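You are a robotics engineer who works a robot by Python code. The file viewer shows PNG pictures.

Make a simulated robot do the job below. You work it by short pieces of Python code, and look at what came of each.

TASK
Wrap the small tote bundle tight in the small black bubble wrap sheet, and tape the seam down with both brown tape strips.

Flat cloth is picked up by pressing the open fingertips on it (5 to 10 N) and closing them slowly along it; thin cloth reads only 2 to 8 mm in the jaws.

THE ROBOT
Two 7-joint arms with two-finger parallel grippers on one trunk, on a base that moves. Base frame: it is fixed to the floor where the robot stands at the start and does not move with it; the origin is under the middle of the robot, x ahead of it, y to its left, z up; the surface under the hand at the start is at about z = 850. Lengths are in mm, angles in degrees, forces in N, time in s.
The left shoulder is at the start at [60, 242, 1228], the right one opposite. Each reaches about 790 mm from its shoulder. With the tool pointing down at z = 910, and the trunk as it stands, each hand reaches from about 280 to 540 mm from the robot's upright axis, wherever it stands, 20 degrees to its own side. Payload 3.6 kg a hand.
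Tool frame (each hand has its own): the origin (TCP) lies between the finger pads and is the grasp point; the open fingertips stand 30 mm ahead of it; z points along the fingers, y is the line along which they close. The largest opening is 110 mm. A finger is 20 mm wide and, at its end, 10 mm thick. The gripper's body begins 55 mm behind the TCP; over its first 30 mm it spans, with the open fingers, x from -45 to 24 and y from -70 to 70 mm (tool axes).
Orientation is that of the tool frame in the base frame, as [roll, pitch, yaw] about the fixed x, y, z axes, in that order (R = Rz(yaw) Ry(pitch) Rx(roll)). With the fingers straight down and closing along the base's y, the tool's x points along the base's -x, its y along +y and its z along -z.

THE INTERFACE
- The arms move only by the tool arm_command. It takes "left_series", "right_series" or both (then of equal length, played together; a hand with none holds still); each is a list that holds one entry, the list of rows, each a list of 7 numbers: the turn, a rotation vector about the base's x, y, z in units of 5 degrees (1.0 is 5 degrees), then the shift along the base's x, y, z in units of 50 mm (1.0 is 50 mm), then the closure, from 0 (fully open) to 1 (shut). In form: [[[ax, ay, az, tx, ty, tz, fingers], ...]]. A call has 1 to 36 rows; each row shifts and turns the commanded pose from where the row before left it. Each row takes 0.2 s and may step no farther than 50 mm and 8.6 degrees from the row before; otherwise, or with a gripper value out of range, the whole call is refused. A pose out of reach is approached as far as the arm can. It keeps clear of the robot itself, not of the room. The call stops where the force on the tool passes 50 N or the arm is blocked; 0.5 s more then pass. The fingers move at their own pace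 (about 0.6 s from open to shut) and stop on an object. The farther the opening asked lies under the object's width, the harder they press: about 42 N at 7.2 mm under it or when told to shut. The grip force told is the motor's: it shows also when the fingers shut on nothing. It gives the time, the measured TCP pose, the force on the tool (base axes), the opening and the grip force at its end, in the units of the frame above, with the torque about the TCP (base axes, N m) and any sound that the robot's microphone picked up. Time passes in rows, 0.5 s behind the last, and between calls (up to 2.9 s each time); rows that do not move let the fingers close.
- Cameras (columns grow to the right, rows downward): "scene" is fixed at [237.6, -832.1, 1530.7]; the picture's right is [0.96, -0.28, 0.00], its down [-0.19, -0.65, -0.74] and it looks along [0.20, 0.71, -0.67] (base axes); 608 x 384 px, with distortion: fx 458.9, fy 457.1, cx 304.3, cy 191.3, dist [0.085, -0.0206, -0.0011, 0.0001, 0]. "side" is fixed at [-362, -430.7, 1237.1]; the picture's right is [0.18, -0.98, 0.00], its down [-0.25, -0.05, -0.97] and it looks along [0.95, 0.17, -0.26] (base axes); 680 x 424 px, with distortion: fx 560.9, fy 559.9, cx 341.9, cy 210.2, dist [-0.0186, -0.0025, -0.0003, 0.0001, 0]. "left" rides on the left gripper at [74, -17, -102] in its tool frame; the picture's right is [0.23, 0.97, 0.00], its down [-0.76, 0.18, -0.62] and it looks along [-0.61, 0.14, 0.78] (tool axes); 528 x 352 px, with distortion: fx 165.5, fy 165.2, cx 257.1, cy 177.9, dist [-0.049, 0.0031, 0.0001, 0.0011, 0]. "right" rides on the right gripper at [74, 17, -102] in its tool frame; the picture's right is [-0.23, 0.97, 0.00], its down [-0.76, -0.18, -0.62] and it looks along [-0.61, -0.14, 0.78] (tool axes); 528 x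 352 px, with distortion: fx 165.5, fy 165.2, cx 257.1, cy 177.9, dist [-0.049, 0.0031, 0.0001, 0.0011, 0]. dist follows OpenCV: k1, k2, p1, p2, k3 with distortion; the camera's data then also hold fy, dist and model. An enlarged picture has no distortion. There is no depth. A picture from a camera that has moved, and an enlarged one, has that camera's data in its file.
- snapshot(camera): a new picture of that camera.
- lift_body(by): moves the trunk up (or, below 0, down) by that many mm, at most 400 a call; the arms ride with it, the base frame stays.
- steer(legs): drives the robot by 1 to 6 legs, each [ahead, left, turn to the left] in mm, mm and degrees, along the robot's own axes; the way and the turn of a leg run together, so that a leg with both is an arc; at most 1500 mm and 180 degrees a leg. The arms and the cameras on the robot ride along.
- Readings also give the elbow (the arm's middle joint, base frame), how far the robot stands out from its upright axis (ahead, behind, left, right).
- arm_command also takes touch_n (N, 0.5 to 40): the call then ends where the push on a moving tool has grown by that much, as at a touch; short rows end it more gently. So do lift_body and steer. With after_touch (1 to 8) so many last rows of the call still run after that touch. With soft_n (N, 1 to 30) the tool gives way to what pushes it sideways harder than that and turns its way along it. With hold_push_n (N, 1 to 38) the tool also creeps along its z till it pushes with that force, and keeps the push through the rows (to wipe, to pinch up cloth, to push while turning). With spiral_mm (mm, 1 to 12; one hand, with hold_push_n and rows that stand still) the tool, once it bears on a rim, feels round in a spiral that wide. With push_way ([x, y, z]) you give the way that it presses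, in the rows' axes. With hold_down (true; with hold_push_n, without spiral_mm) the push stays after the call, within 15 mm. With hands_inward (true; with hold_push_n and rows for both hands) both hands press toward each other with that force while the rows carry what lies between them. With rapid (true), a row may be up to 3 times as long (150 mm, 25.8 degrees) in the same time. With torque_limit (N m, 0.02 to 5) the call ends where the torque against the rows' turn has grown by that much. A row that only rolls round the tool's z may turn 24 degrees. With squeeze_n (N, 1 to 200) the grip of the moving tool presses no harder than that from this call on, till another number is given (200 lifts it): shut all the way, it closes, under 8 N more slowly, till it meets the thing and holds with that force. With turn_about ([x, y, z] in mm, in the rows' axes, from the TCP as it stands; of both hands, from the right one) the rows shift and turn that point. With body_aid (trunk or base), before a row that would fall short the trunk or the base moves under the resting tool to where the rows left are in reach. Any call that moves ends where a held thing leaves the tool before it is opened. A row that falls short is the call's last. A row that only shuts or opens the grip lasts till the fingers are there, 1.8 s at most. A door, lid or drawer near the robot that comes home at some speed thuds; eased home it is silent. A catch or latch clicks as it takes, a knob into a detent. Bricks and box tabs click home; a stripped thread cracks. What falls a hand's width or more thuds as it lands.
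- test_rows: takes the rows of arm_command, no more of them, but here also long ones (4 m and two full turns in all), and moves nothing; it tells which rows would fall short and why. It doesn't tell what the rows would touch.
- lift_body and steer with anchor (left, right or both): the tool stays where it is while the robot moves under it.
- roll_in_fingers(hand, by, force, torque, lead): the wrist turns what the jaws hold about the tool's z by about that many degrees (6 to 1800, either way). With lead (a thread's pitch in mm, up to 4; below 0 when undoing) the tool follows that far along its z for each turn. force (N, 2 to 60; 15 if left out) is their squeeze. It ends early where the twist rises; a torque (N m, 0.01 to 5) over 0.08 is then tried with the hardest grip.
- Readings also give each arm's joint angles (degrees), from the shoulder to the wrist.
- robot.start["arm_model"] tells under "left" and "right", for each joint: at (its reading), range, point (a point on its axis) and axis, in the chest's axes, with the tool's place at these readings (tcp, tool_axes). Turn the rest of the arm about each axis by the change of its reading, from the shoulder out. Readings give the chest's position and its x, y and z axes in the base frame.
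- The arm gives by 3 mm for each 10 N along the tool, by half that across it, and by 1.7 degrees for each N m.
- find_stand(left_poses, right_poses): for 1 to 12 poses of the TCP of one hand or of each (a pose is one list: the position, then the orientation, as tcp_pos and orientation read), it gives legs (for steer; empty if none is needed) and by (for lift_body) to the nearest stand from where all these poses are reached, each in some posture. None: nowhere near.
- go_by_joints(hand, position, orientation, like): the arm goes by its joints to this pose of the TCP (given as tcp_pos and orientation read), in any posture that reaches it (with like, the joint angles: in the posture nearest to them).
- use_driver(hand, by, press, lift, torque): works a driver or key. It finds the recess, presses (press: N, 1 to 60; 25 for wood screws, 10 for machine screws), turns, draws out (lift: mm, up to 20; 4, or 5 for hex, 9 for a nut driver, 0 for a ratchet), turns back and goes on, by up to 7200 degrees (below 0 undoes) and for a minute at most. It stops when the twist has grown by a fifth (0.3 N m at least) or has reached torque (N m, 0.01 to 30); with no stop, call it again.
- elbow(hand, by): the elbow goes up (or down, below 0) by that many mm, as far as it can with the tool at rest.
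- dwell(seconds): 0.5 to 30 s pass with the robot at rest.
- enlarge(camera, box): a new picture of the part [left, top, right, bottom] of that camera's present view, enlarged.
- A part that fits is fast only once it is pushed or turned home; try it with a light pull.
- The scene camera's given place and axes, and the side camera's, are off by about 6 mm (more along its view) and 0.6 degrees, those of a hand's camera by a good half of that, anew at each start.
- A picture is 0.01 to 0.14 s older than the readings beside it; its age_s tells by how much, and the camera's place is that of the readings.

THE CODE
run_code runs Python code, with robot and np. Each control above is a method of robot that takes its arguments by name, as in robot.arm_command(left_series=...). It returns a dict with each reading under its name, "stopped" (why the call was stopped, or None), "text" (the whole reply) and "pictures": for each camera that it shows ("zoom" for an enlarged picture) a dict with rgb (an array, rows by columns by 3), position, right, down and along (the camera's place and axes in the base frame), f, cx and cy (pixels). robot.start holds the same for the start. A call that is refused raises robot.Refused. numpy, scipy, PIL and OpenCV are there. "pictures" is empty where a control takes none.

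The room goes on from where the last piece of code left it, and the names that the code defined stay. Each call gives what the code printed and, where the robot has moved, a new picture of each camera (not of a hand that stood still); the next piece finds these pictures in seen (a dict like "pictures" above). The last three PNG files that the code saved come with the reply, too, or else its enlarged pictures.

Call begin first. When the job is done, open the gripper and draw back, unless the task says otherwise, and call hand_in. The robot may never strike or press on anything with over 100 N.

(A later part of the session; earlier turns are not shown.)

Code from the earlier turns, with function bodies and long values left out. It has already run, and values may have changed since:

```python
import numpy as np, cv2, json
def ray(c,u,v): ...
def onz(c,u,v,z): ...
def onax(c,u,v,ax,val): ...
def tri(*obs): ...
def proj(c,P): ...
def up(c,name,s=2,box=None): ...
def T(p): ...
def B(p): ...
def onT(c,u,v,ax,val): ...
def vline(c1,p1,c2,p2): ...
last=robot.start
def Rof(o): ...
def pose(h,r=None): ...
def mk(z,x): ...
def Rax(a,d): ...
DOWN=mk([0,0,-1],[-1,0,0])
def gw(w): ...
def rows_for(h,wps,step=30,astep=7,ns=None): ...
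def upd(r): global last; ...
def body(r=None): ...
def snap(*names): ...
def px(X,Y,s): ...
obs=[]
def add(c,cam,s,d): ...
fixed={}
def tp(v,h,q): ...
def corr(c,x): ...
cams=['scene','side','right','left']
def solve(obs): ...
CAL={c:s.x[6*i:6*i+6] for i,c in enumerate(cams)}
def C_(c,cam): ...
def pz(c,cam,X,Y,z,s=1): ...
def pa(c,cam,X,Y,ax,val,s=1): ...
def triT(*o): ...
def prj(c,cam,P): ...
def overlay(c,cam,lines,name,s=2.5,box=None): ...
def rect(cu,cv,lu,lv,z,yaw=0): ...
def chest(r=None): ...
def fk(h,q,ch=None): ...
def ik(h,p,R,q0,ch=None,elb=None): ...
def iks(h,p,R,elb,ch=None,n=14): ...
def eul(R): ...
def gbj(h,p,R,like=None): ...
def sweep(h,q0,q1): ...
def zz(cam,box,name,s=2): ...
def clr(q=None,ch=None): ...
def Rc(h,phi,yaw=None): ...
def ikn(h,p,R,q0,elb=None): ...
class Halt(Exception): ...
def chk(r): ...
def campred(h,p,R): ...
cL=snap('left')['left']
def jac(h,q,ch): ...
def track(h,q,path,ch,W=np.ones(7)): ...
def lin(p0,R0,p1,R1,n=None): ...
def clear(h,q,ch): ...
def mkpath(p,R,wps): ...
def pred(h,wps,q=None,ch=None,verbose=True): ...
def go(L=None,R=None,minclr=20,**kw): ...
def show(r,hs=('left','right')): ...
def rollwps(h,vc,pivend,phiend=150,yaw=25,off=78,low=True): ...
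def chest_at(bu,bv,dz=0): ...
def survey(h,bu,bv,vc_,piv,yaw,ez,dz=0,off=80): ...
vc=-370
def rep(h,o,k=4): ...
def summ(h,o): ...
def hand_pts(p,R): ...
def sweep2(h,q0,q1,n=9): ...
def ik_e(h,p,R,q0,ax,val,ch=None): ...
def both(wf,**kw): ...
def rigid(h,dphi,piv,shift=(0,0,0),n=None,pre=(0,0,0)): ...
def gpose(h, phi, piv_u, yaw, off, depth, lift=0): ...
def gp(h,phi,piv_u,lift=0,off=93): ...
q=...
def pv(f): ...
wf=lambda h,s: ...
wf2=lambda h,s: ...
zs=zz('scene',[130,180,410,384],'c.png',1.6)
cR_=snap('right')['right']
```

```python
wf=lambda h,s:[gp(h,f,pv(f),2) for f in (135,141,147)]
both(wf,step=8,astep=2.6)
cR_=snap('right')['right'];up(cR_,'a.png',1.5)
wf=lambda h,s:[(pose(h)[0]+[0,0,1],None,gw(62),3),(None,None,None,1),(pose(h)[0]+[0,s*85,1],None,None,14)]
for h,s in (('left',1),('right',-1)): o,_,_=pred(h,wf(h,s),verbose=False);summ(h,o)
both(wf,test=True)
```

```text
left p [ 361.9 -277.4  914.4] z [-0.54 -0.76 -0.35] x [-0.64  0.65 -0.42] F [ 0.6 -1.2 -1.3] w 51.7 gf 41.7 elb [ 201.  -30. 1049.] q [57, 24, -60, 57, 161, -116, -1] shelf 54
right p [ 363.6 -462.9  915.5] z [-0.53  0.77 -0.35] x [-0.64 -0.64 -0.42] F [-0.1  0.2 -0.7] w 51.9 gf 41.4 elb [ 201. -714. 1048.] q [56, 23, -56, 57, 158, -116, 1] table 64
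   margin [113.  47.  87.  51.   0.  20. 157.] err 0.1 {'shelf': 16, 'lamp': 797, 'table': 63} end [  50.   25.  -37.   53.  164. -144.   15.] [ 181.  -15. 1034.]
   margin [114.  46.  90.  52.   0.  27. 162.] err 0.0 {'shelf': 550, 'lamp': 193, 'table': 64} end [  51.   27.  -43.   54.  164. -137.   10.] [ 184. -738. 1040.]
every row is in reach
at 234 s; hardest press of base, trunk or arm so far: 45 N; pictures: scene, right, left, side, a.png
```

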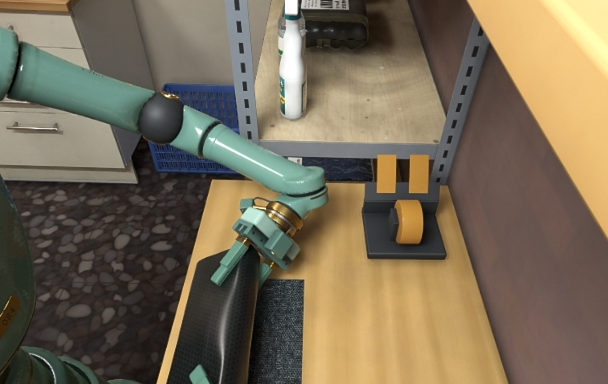

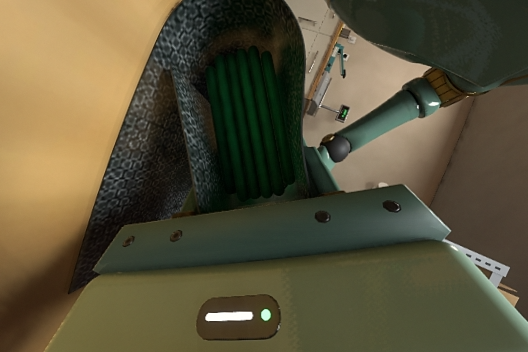

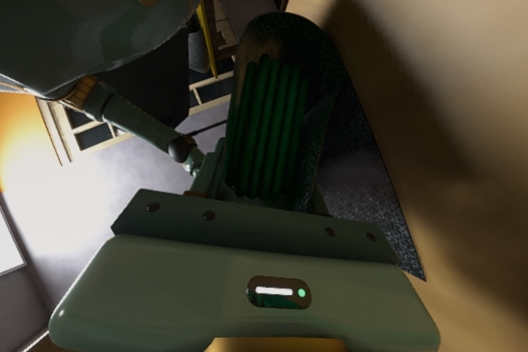

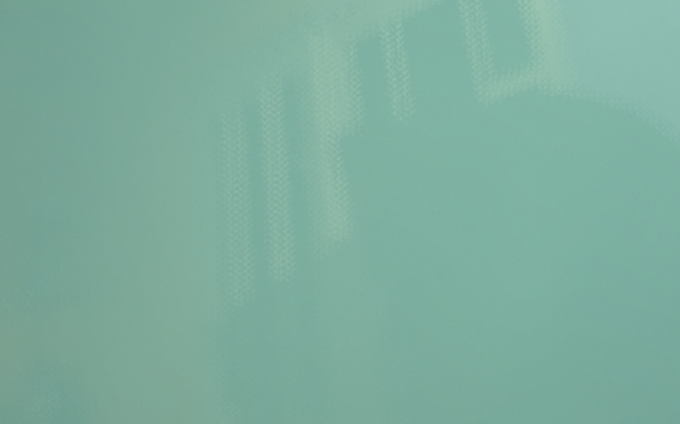

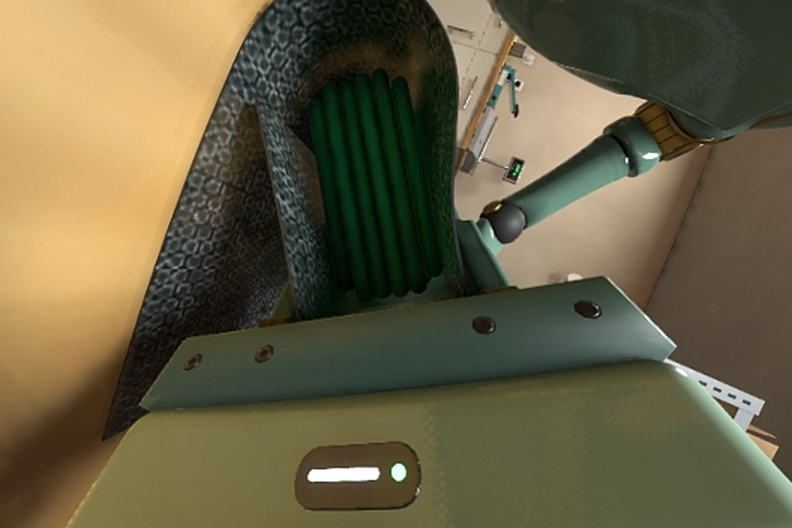

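```python
both(lambda h,s:[(pose(h)[0]+[0,0,1],None,gw(62),3),(None,None,None,1)])
both(lambda h,s:[(pose(h)[0]+[0,s*70,0],None,None,16)],minclr=18)
zs=zz('scene',[130,200,410,384],'c.png',1.6)
cR_=snap('right')['right'];up(cR_,'a.png',1.8)
```

```text
left p [ 364.2 -278.1  915.9] z [-0.54 -0.77 -0.34] x [-0.64  0.64 -0.42] F [ 0.  -0.1  1. ] w 62.5 gf 0.3 elb [ 201.  -33. 1046.] q [55, 22, -55, 56, 159, -119, 1] shelf 58
right p [ 365.1 -462.4  918.2] z [-0.53  0.77 -0.35] x [-0.65 -0.64 -0.42] F [-0.3 -0.5 -0.7] w 61.7 gf 0.1 elb [ 201. -714. 1048.] q [56, 23, -56, 57, 159, -116, 1] table 64
left p [ 362.  -207.8  915.3] z [-0.54 -0.77 -0.34] x [-0.64  0.64 -0.42] F [ 0.1 -0.5 -0.3] w 62.2 gf 0.2 elb [ 187.  -10. 1042.] q [52, 27, -46, 54, 164, -134, 8] shelf 19
right p [ 364.6 -533.2  917.7] z [-0.53  0.77 -0.35] x [-0.65 -0.64 -0.42] F [-0.4 -0.3  0.4] w 61.7 gf 0.1 elb [ 189. -740. 1048.] q [53, 28, -49, 55, 164, -130, 6] table 64
at 248 s; hardest press of base, trunk or arm so far: 45 N; pictures: scene, right, left, side, c.png, a.png
```

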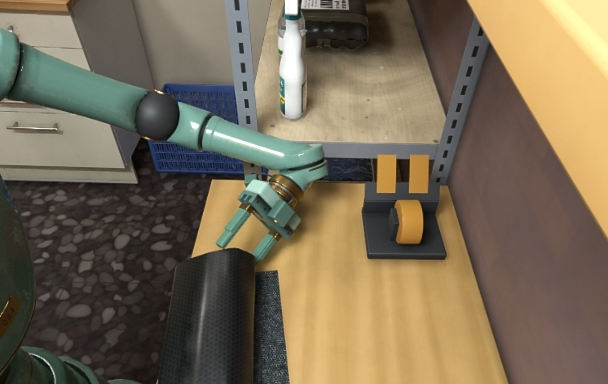

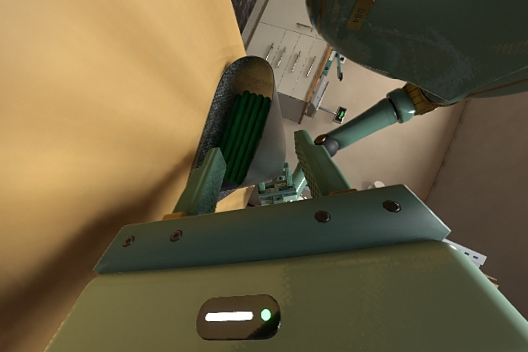

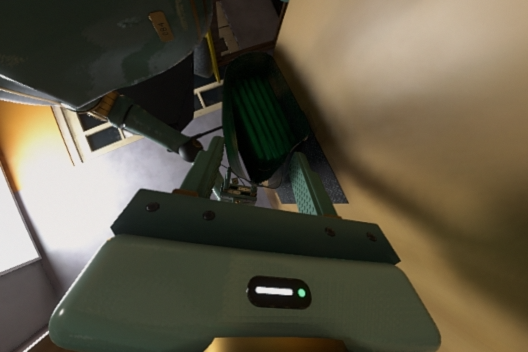

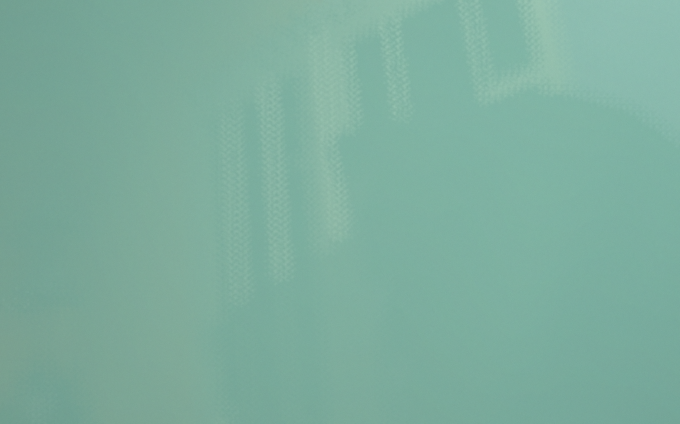

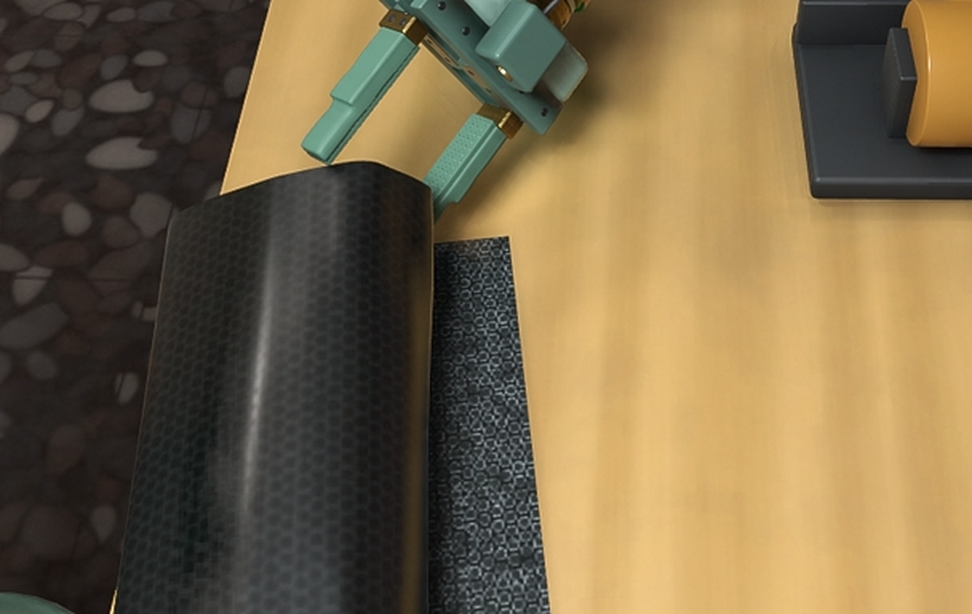

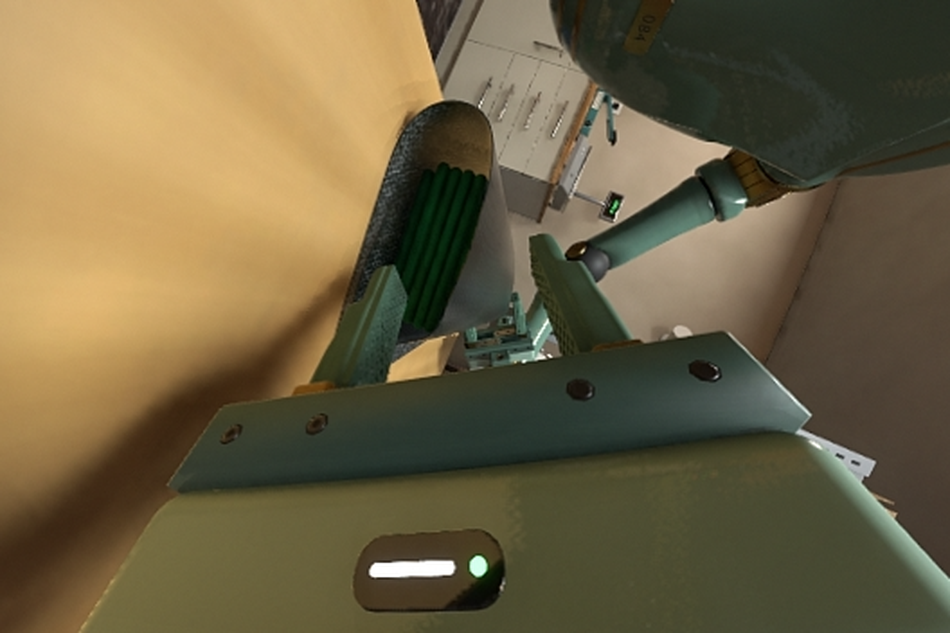

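```python
def zb(cam,box,name,s=2,g=0.55):
    z=robot.enlarge(camera=cam,box=box)['pictures']['zoom']
    z2={**z,'rgb':(255*(np.asarray(z['rgb'])/255.)**g)};up(z2,name,s);return z
zl=zb('left',[170,40,380,220],'a.png')
zr=zb('right',[160,40,340,210],'b.png')
```

```text
at 248 s; hardest press of base, trunk or arm so far: 45 N; pictures: a.png, b.png
```

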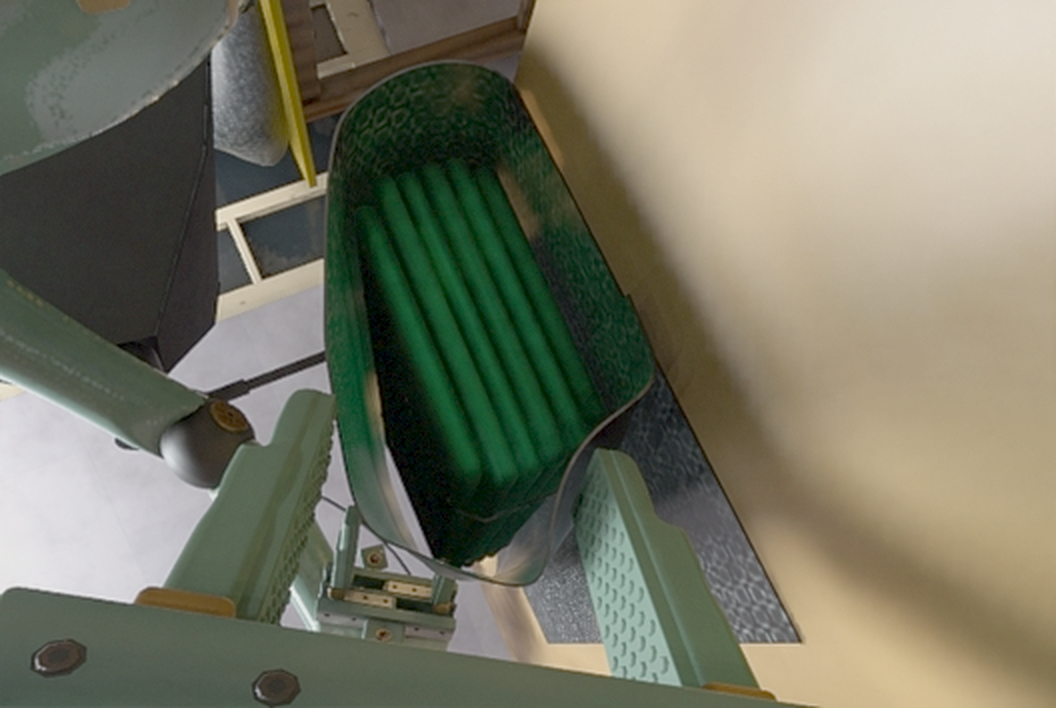

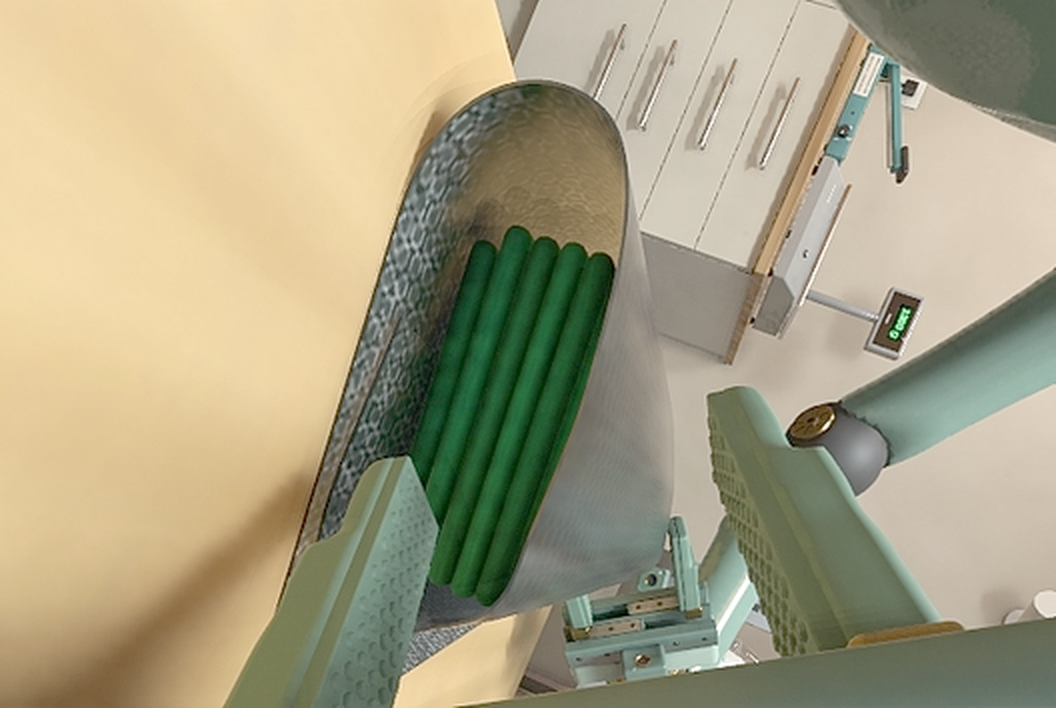

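```python
r=chk(upd(robot.elbow(hand='left',by=-25)));show(r,('left',))
p,R=pose('left')
w=[(p+[16,10,-2],),(p+[28,12,10],)]
pred('left',w)
go(L=w,step=4,minclr=14)
zl=zb('left',[170,40,380,220],'a.png',1.6)
```

```text
left p [ 361.9 -207.6  916.7] z [-0.54 -0.77 -0.34] x [-0.64  0.64 -0.43] F [-0.4 -1.   0.3] w 62.2 gf 0.1 elb [ 180.  -36. 1025.] q [47, 21, -28, 54, 162, -150, 22] shelf 33
 pred left q [56, 20, -35, 40, 164, -151, 16] elb [ 209.  -42. 1054.] maxerr 4.0 min clr shelf 28 end {'shelf': 28, 'table': 71}
left p [ 382.4 -195.9  917.2] z [-0.54 -0.77 -0.35] x [-0.64  0.64 -0.42] F [-0.4 -0.5 -0.2] w 62.2 gf 0.1 elb [ 201.  -39. 1046.] q [54, 20, -33, 43, 164, -151, 18] shelf 27
  > left hand out of reach, approached as far as the arm can: row 8 (row 8: joint 5 at its end (1 is at the shoulder); short by 5.0 mm and 0.0 degrees)
at 251 s; hardest press of base, trunk or arm so far: 45 N; pictures: scene, left, side, a.png
```

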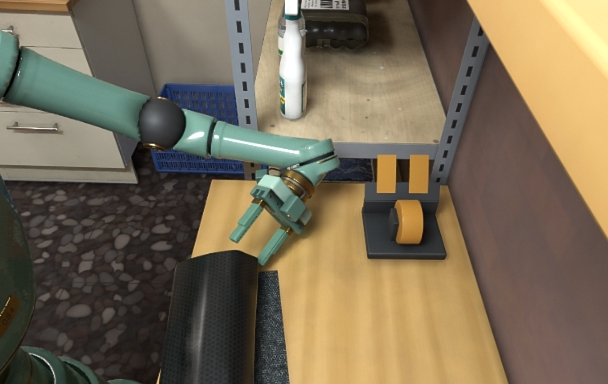

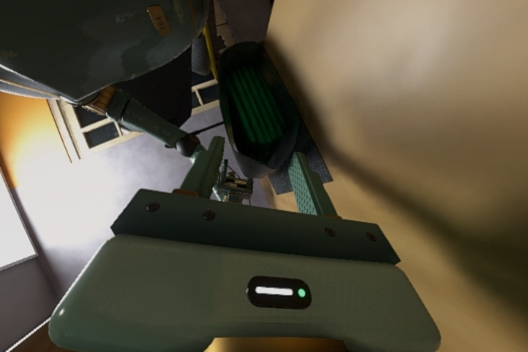

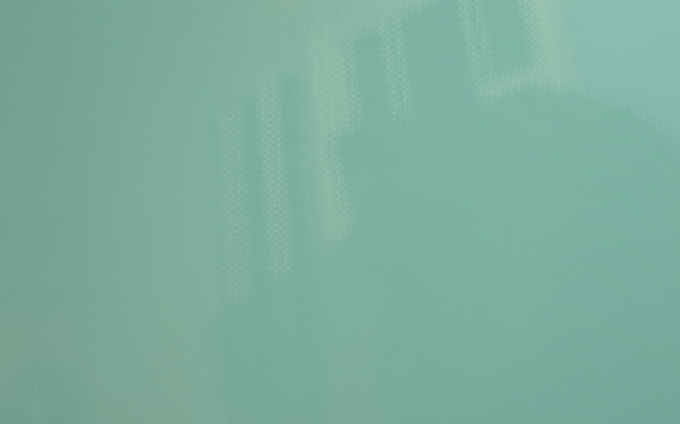

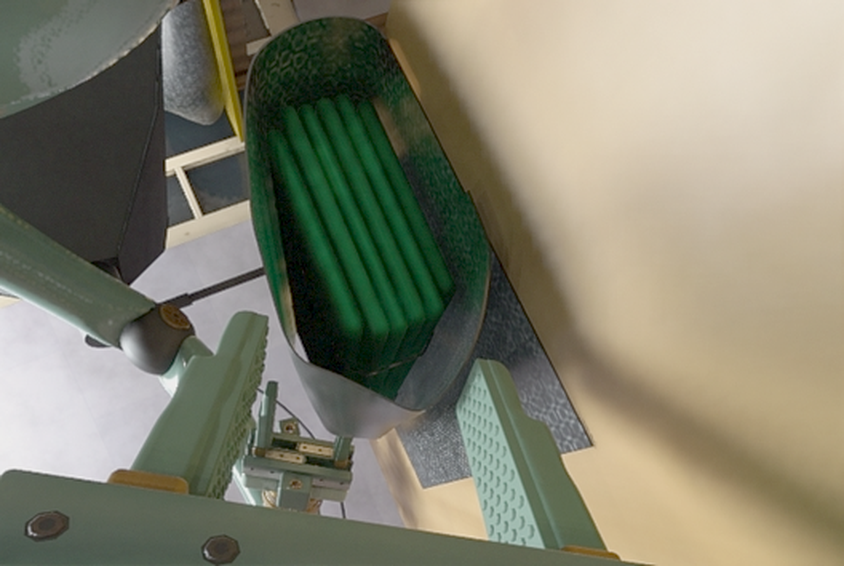

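```python
s_=1.6
print('L: tuck tip',pz(zl,'left',468,193,854,s_),'outer corner',pz(zl,'left',593,447,852,s_),'outer far-right',pz(zl,'left',423,488,852,s_))
print('L: bundle bottom layer',pz(zl,'left',368,100,859,s_),pz(zl,'left',448,298,859,s_))
for v in (-240,-255): print('L: bundle on v',v,[pa(zl,'left',X,Y,1,v,s_) for X,Y in [(270,133),(352,335),(365,100),(447,300)]])
print('L: loop',[pa(zl,'left',X,Y,1,-213,s_).round(0) for X,Y in [(330,17),(385,40),(440,140),(468,193),(490,260),(470,350),(425,408),(370,395),(305,365),(265,270),(245,110),(270,45)]])
zs=zz('scene',[130,200,410,384],'c.png',1.6)
zr=zb('right',[160,40,340,210],'b.png',1.6)
print('R: bundle on v',[pa(zr,'right',X,Y,1,-460,2) for X,Y in [(483,243),(600,255),(487,600),(435,580)]])
print('R: tuck',pz(zr,'right',396,316,855,2),'loop',[pa(zr,'right',X,Y,1,-490,2).round(0) for X,Y in [(545,80),(440,135),(385,235),(625,170),(610,300),(560,440),(500,600)]])
print('scene outer corner',pz(zs,'scene',495,238,852,1.6),pz(zs,'scene',535,610,852,1.6))
```

```text
L: tuck tip [ 328.6 -220.3  854. ] outer corner [ 417.5 -210.4  852. ] outer far-right [ 457.9 -472.8  852. ]
L: bundle bottom layer [ 270.8 -255.1  859. ] [ 351.9 -255.   859. ]
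L: bundle on v -240 [array([ 280.1, -240. ,  902.1]), array([ 353.9, -240. ,  902.7]), array([ 279.4, -240. ,  866.2]), array([ 354.7, -240. ,  865.8])]
L: bundle on v -255 [array([ 271.2, -255. ,  899.2]), array([ 351.6, -255. ,  899.8]), array([ 270.4, -255. ,  860.1]), array([ 352.4, -255. ,  859.7])]
L: loop [array([ 270., -213.,  878.]), array([ 281., -213.,  864.]), array([ 313., -213.,  860.]), array([ 331., -213.,  858.]), array([ 352., -213.,  859.]), array([ 375., -213.,  876.]), array([ 386., -213.,  896.]), array([ 376., -213.,  910.]), array([ 361., -213.,  924.]), array([ 332., -213.,  924.]), array([ 288., -213.,  912.]), array([ 273., -213.,  898.])]
R: bundle on v [array([ 290.5, -460. ,  849.7]), array([ 281.9, -460. ,  884.5]), array([ 388.8, -460. ,  893.9]), array([ 389.8, -460. ,  876.6])]
R: tuck [ 329.9 -501.5  855. ] loop [array([ 259., -490.,  862.]), array([ 280., -490.,  841.]), array([ 309., -490.,  838.]), array([ 273., -490.,  890.]), array([ 304., -490.,  899.]), array([ 341., -490.,  902.]), array([ 384., -490.,  904.])]
scene outer corner [ 411.1 -214.4  852. ] [ 445.9 -417.2  852. ]
at 251 s; hardest press of base, trunk or arm so far: 45 N; pictures: c.png, b.png
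```

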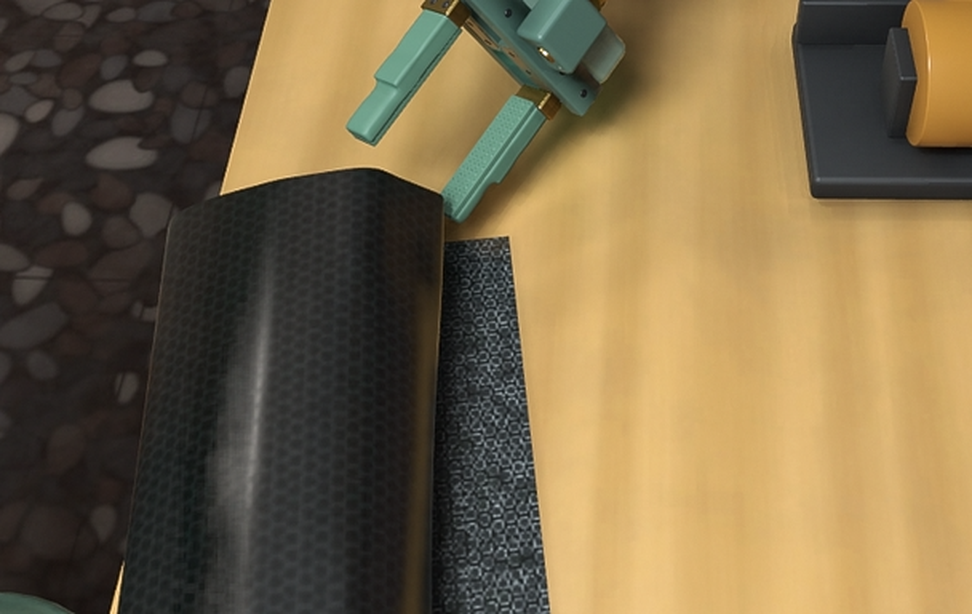

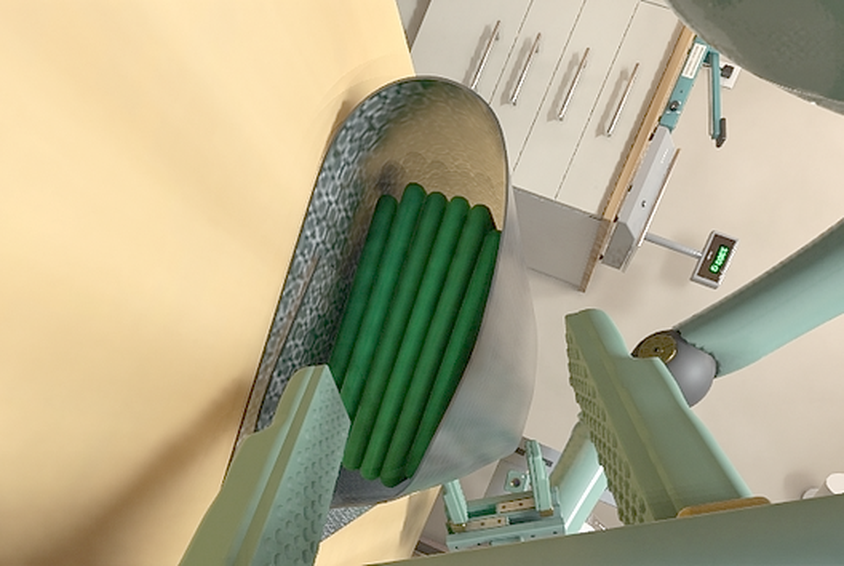

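```python
wL=[([375,-200,965],Rc('left',125,42)),([340,-270,1020],Rc('left',90,25))]
wR=[([375,-550,965],Rc('right',125,42)),([380,-520,1030],Rc('right',90,15))]
for h,w in (('left',wL),('right',wR)): o,_,_=pred(h,w,verbose=False);summ(h,o)
go(L=wL,R=wR,test=True)
go(R=wR,step=12,astep=4)
go(L=wL,step=12,astep=4)
for bu,bv in ((-20,-410),(0,-420),(20,-430)):
    print(bu,bv,{h:{k:round(v) for k,v in clear(h,last[h+'_joint angles'],chest_at(bu,bv)).items() if v<150} for h in ('left','right')})
```

```text
margin [111.  44. 116.  31.   6.  16. 146.] err 0.0 {'shelf': 24, 'lamp': 730, 'table': 93} end [  46.   21.  -29.  113.  124. -146.   26.] [ 172.  -35. 1014.]
   margin [105.  52.  97.  40.   5.  35. 158.] err 0.0 {'shelf': 538, 'lamp': 153, 'table': 92} end [  65.   34.  -50.  104.  122. -128.   14.] [ 206. -772. 1103.]
every row is in reach
right p [ 379.4 -519.  1029.7] z [ 0.    0.26 -0.97] x [ 0.   -0.97 -0.26] F [ 0.1 -0.3 -0.3] w 61.7 gf 0.0 elb [ 206. -770. 1104.] q [64, 34, -50, 104, 122, -128, 14] lamp 158
left p [ 340.9 -269.4 1021.1] z [-0.   -0.42 -0.91] x [ 0.    0.91 -0.42] F [1.  0.5 0.5] w 62.2 gf 0.0 elb [ 180.  -19. 1026.] q [48, 25, -33, 113, 121, -137, 22] shelf 93
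-20 -410 {'left': {'shelf': 65, 'table': 129}, 'right': {'lamp': 139}}
0 -420 {'left': {'shelf': 61, 'table': 129}, 'right': {'lamp': 140}}
20 -430 {'left': {'shelf': 62, 'table': 129}, 'right': {'lamp': 143}}
at 259 s; hardest press of base, trunk or arm so far: 45 N; pictures: scene, right, left, side
```

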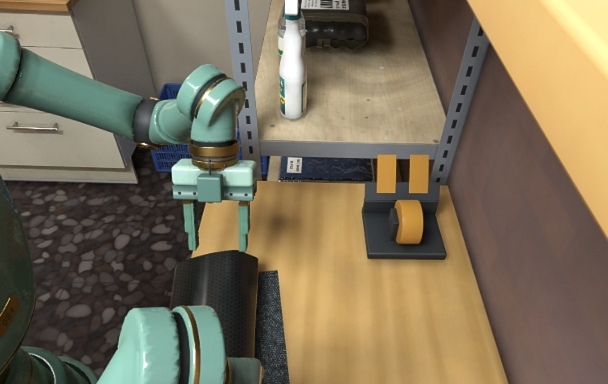

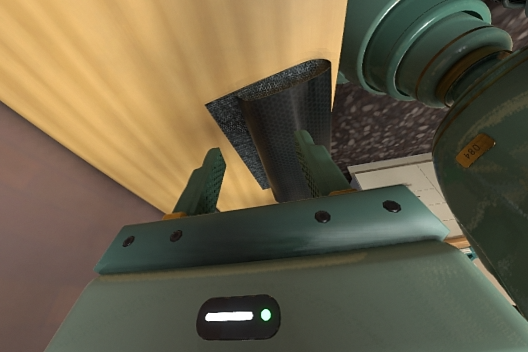

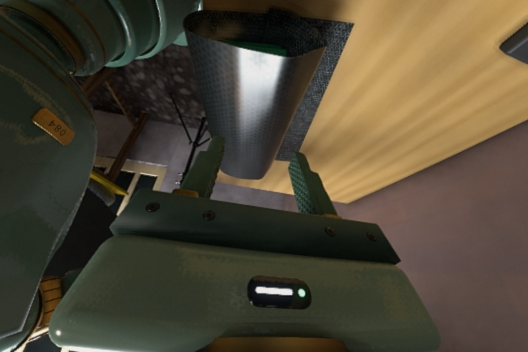

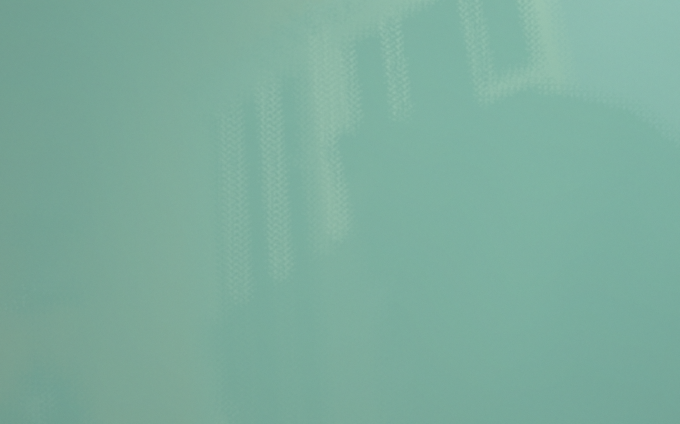

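```python
r=chk(upd(robot.steer(legs=[[90,-42,0]])));show(r);body()
for w in ([([430,-190,1010],Rc('left',90,25))],[([470,-200,1000],Rc('left',90,30))],[([450,-180,1000],Rc('left',70,25))]):
    o,_,_=pred('left',w,verbose=False);summ('left',o)
Rd=Rax('z',10)@DOWN
w=[([420,-354,990],Rd,0.),([420,-354,884],),([570,-385,884],DOWN)]
o,_,_=pred('right',w,verbose=False);summ('right',o)
```

```text
left p [ 431.8 -310.2 1020.4] z [-0.   -0.42 -0.91] x [-0.    0.91 -0.42] F [ 0.4 -0.1 -0.6] w 62.2 gf 0.0 elb [ 269.  -57. 1031.] q [48, 25, -33, 113, 121, -137, 22] shelf 60
right p [ 469.6 -560.  1029.7] z [ 0.    0.26 -0.97] x [ 0.   -0.97 -0.26] F [ 0.3  0.6 -0.6] w 61.7 gf 0.1 elb [ 298. -815. 1101.] q [65, 34, -50, 104, 122, -128, 14] lamp 142
base [  -4.4 -415.8] head 0.6 chest [  38.  -417.  1231.1] [0.9482, -0.2974, -0.1122] travel [-343.0, 420.0] out [529.0, 304.0, 429.0, 476.0]
   margin [105.  50. 116.  30.  35.  25. 152.] err 0.0 {'shelf': 24, 'lamp': 732, 'table': 129} end [  39.   39.  -19.  113.  129. -139.    8.] [ 214.   13. 1033.]
   margin [107.  49. 118.  32.  39.  25. 155.] err 0.0 {'shelf': 33, 'lamp': 738, 'table': 122} end [  41.   31.  -16.  102.  125. -139.    0.] [ 233.  -21. 1021.]
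   margin [ 92.  49. 118.  24.  46.  26. 155.] err 0.0 {'shelf': 60, 'lamp': 732, 'table': 95} end [  26.   26.   -2.  120.  106. -137.  -13.] [179. -40. 974.]
   margin [88.  6. 63. 19. 44. 37. 58.] err 0.1 {'shelf': 337, 'lamp': 152, 'table': 119} end [ 76. -17. -74.  21.  92. -96.  67.] [ 333. -539. 1138.]
at 261 s; hardest press of base, trunk or arm so far: 45 N; pictures: scene, right, left, side
```

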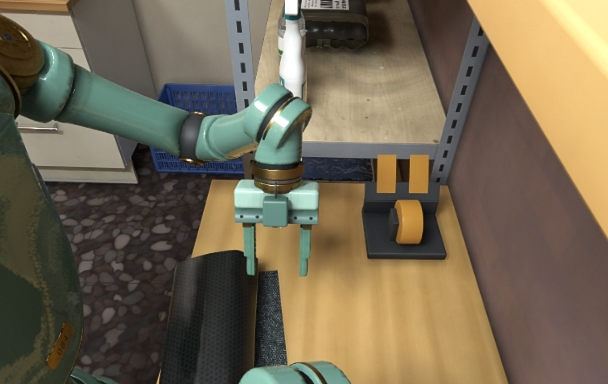

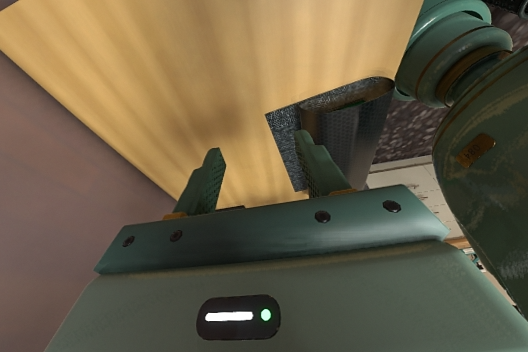

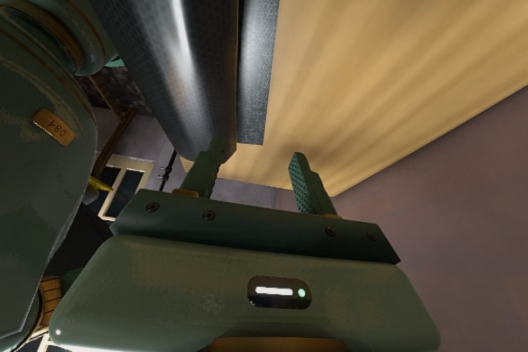

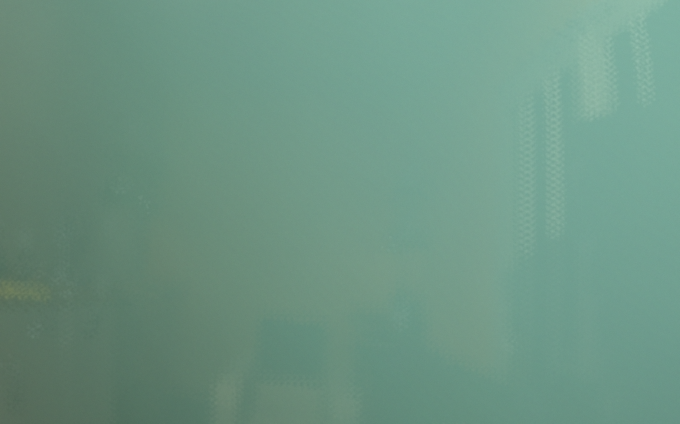

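```python
go(L=[([440,-170,1000],Rc('left',70,25))],step=15,astep=4)
go(R=[([430,-400,1020],Rax('z',50)@DOWN,0.),([422,-353,990],Rd),([422,-353,925],)],step=20,astep=6)
zs=zz('scene',[130,200,410,384],'c.png',1.6)
zl=zb('left',[120,20,400,210],'a.png',1.6)
```

```text
left p [ 438.5 -171.2 1000.8] z [ 0.31 -0.43 -0.85] x [ 0.15  0.91 -0.4 ] F [ 0.5 -0.6 -1.4] w 62.2 gf 0.0 elb [166. -31. 973.] q [24, 28, 0, 122, 108, -136, -13] shelf 55
right p [ 422.2 -351.6  925.1] z [-0. -0. -1.] x [-0.98 -0.18  0.  ] F [0.3 0.2 0.5] w 110.0 gf 0.0 elb [ 352. -633. 1124.] q [76, 1, -86, 83, 106, -110, 107] table 161
at 268 s; hardest press of base, trunk or arm so far: 45 N; pictures: scene, right, left, side, c.png, a.png
```

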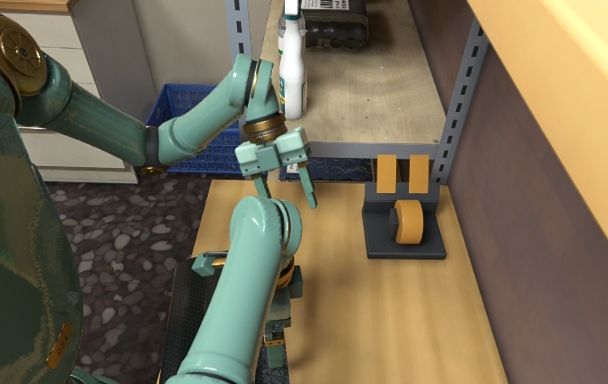

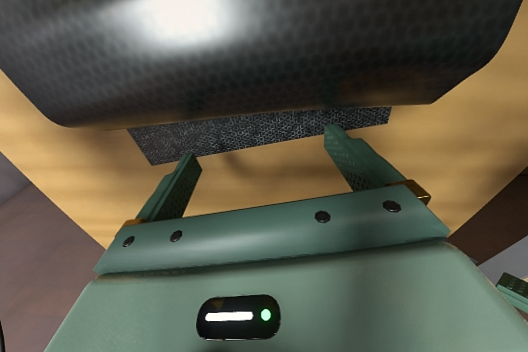

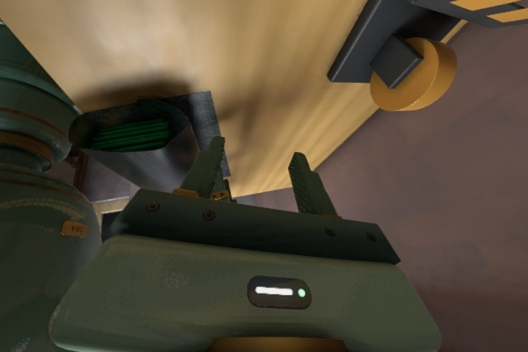

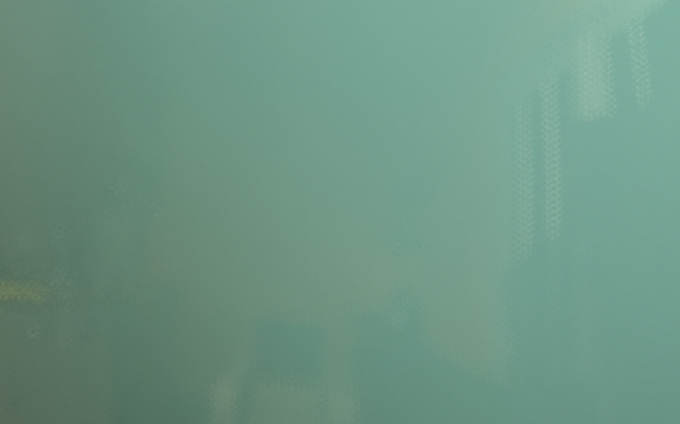

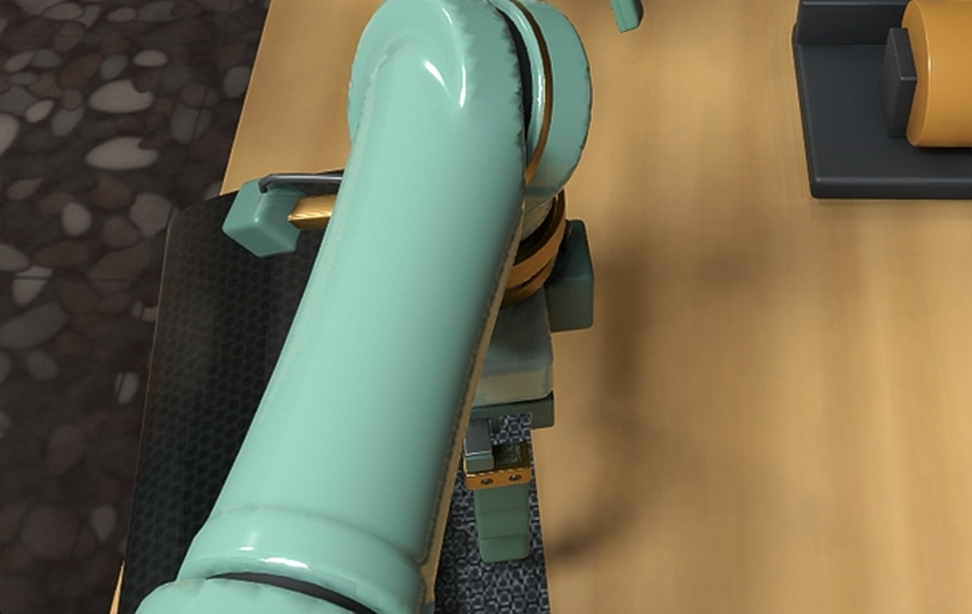

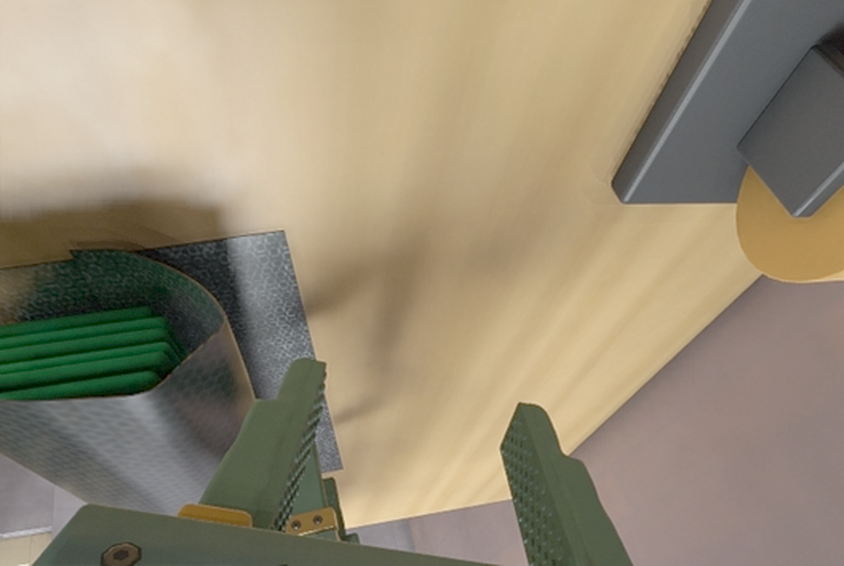

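```python
cR0=snap('right')['right'];cL0=snap('left')['left'];zl0=zl
print('edge by right cam',pz(cR0,'right',151,165,852),pz(cR0,'right',388,123,852),'by left',pz(zl,'left',284,230,852,1.6),pz(zl,'left',343,468,852,1.6))
r=go(R=[([421,-352,890],)],step=10,quiet=True)
r=go(R=[([421,-352,878],)],step=3,touch_n=3)
p,_=pose('right')
w=[(None,None,None,3),([460,-358,p[2]],Rax('z',7)@DOWN),([540,-375,p[2]],DOWN)]
r=go(R=w,step=6,astep=1,hold_push_n=5)
zl=zb('left',[120,20,400,210],'a.png',1.8)
```

```text
edge by right cam [ 463.5 -486.7  852. ] [ 417.7 -207.1  852. ] by left [ 419.8 -210.1  852. ] [ 463.  -476.2  852. ]
STOPPED: stopped in row 4 (right hand): the force on the tool changed by as much as was asked; the 
right p [ 422.1 -353.   882.9] z [ 0. -0. -1.] x [-0.98 -0.18  0.  ] F [-0.3 -0.2  0.1] w 110.0 gf 0.0 elb [ 341. -629. 1098.] q [72, 0, -88, 80, 99, -106, 103] table 117
right p [ 538.8 -374.3  881.2] z [-0.  0. -1.] x [-1.  0.  0.] F [-1.1 -0.6  6.4] w 109.9 gf 0.1 elb [ 344. -583. 1121.] q [75, -9, -80, 43, 97, -100, 82] table 118
at 275 s; hardest press of base, trunk or arm so far: 45 N; pictures: scene, right, side, a.png
```

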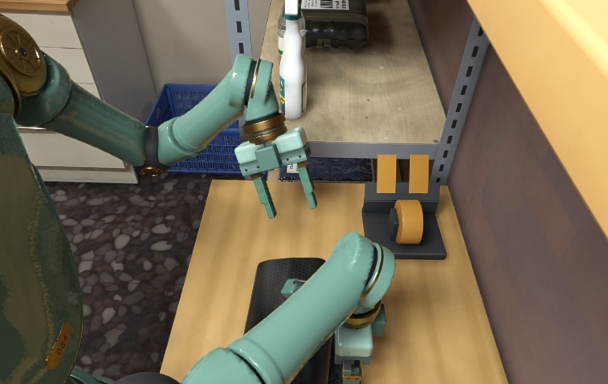

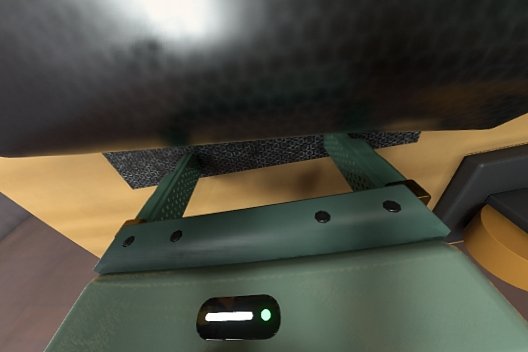

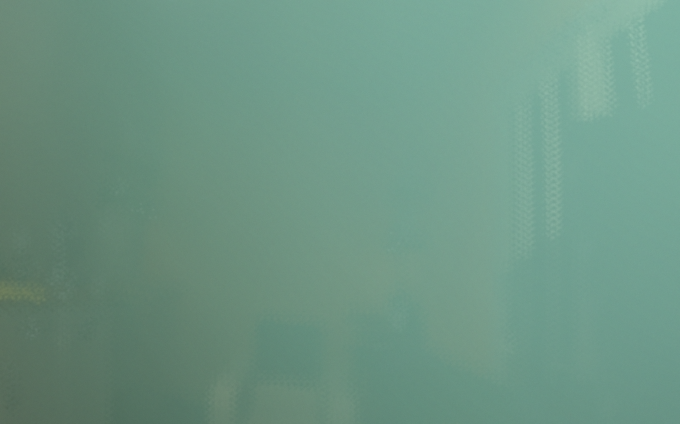

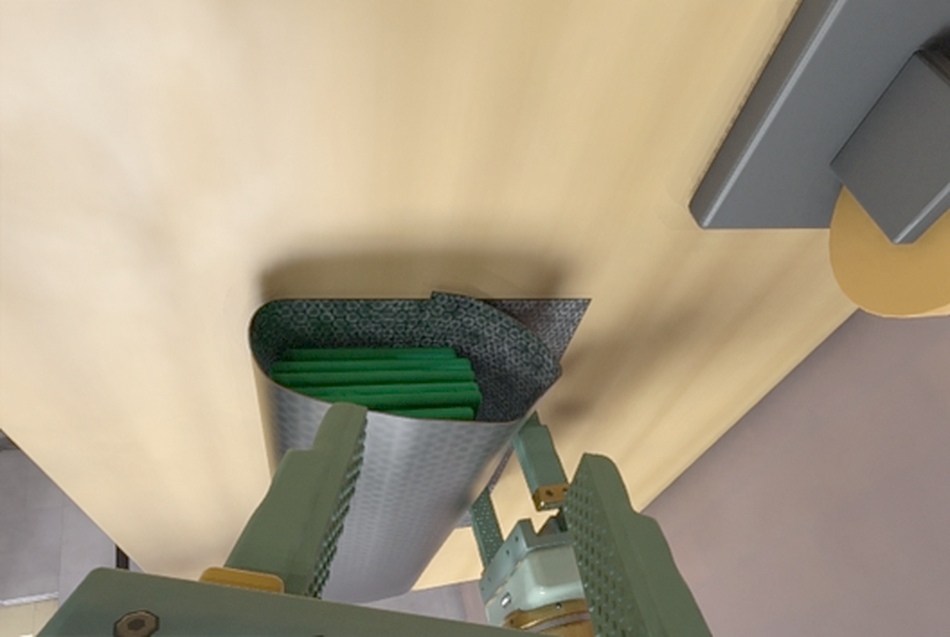

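```python
cN=snap('left')['left'];cRN=snap('right')['right']
up(cN,'a.png',2.5,box=(130,0,528,220))
fixed.update(Cq=B([283.2,-468.3,852]),Dq=B([728.2,-468,852]),FL0=B([417.7,-207.1,852]),FR0=B([463.5,-486.7,852]))
fixed['FL1']=B(pz(cRN,'right',417,142,852));print(T(fixed['FL1']),pz(cRN,'right',133,189,852))
add(cL,'left',2.5,dict(TNR=(706,192),Cq=(937,121),Dq=(988,468)))
add(zl0,'left',1.6,dict(FL0=(284,230),FR0=(343,468)))
add(zl,'left',1.8,dict(FL1=(591,298)))
s,names=solve(obs)
for i,c_ in enumerate(cams): print(c_,np.round(s.x[6*i:6*i+6],2).tolist(),np.round(CAL[c_],2).tolist())
print([(o[1],o[2],np.round(s.fun[2*i:2*i+2],1).tolist()) for i,o in enumerate(obs) if o[1]=='left'])
CAL['left']=s.x[18:24]
print('tuck tip',pz(zl,'left',432,293,855,1.8),'sheet edge',pz(zl,'left',300,298,852,1.8),pz(zl,'left',591,298,852,1.8),'bundle bottom',pz(zl,'left',290,349,857,1.8),pz(zl,'left',455,349,857,1.8))
print('loop',[pa(zl,'left',X,Y,1,-230,1.8).round(0) for X,Y in [(470,297),(520,325),(560,370),(520,420),(400,417),(290,390),(250,335)]])
```

```text
[ 560.7 -232.9  852. ] [ 556.4 -512.5  852. ]
scene [1.01, 4.69, -0.26, -0.62, 0.02, -0.6] [1.76, 4.1, -0.4, -0.66, -0.04, -0.64]
side [-2.58, -1.78, -6.75, -0.4, -0.07, 0.07] [-2.14, -1.01, -6.0, -0.36, -0.1, 0.07]
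right [1.12, 1.97, 5.68, -0.09, 0.49, -0.66] [1.15, 1.99, 5.58, -0.07, 0.52, -0.72]
left [-1.04, -3.15, -5.61, -0.65, -0.1, 0.36] [0.34, -1.59, -0.58, 0.02, -0.22, 0.07]
[('left', 'A', [1.5, -1.7]), ('left', 'D', [0.5, 0.3]), ('left', 'TNL', [-1.6, -0.0]), ('left', 'TNR', [-0.5, 0.4]), ('left', 'Cq', [-0.3, 0.8]), ('left', 'Dq', [-0.5, -1.0]), ('left', 'FL0', [-2.2, -3.3]), ('left', 'FR0', [1.1, 1.1]), ('left', 'FL1', [3.0, 1.4])]
tuck tip [ 468.4 -224.4  855. ] sheet edge [ 408.5 -228.5  852. ] [ 558.4 -231.9  852. ] bundle bottom [ 400.9 -253.8  857. ] [ 485.7 -259.2  857. ]
loop [array([ 489., -230.,  852.]), array([ 510., -230.,  871.]), array([ 522., -230.,  901.]), array([ 493., -230.,  927.]), array([ 440., -230.,  920.]), array([ 398., -230.,  902.]), array([ 386., -230.,  871.])]
at 275 s; hardest press of base, trunk or arm so far: 45 N; pictures: a.png
```

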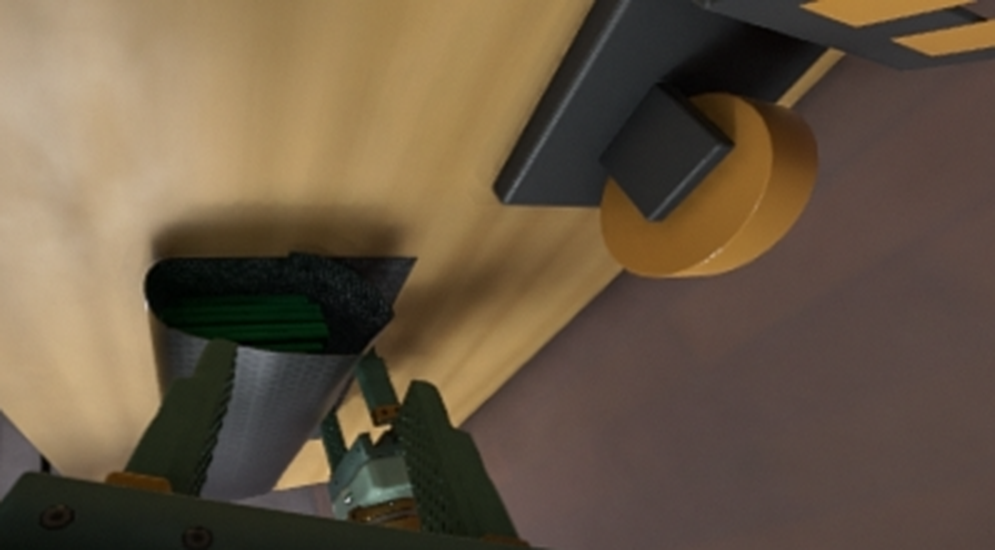

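```python
R45=Rc('left',90,45)
w=[([480,-175,940],R45,1.0),([480,-195,900],),([480,-221,892],)]
o,_,_=pred('left',w+[([435,-221,883],)],verbose=False);summ('left',o)
go(L=w,step=10,astep=4,squeeze_n=15)
zl=zb('left',[110,20,400,220],'a.png',1.8)
```

```text
margin [ 86.  37. 145.  29.  42.  29. 143.] err 0.0 {'shelf': 24, 'lamp': 757, 'table': 65} end [  20.   15.    1.   97.  110. -131.  -27.] [156. -92. 942.]
left p [ 481.8 -221.5  891.9] z [ 0.   -0.71 -0.71] x [-0.    0.71 -0.71] F [-0.7 -0.1 -0.2] w 0.0 gf 0.9 elb [202. -99. 961.] q [29, 14, 0, 86, 108, -131, -29] table 69
at 280 s; hardest press of base, trunk or arm so far: 45 N; pictures: scene, left, side, a.png
```

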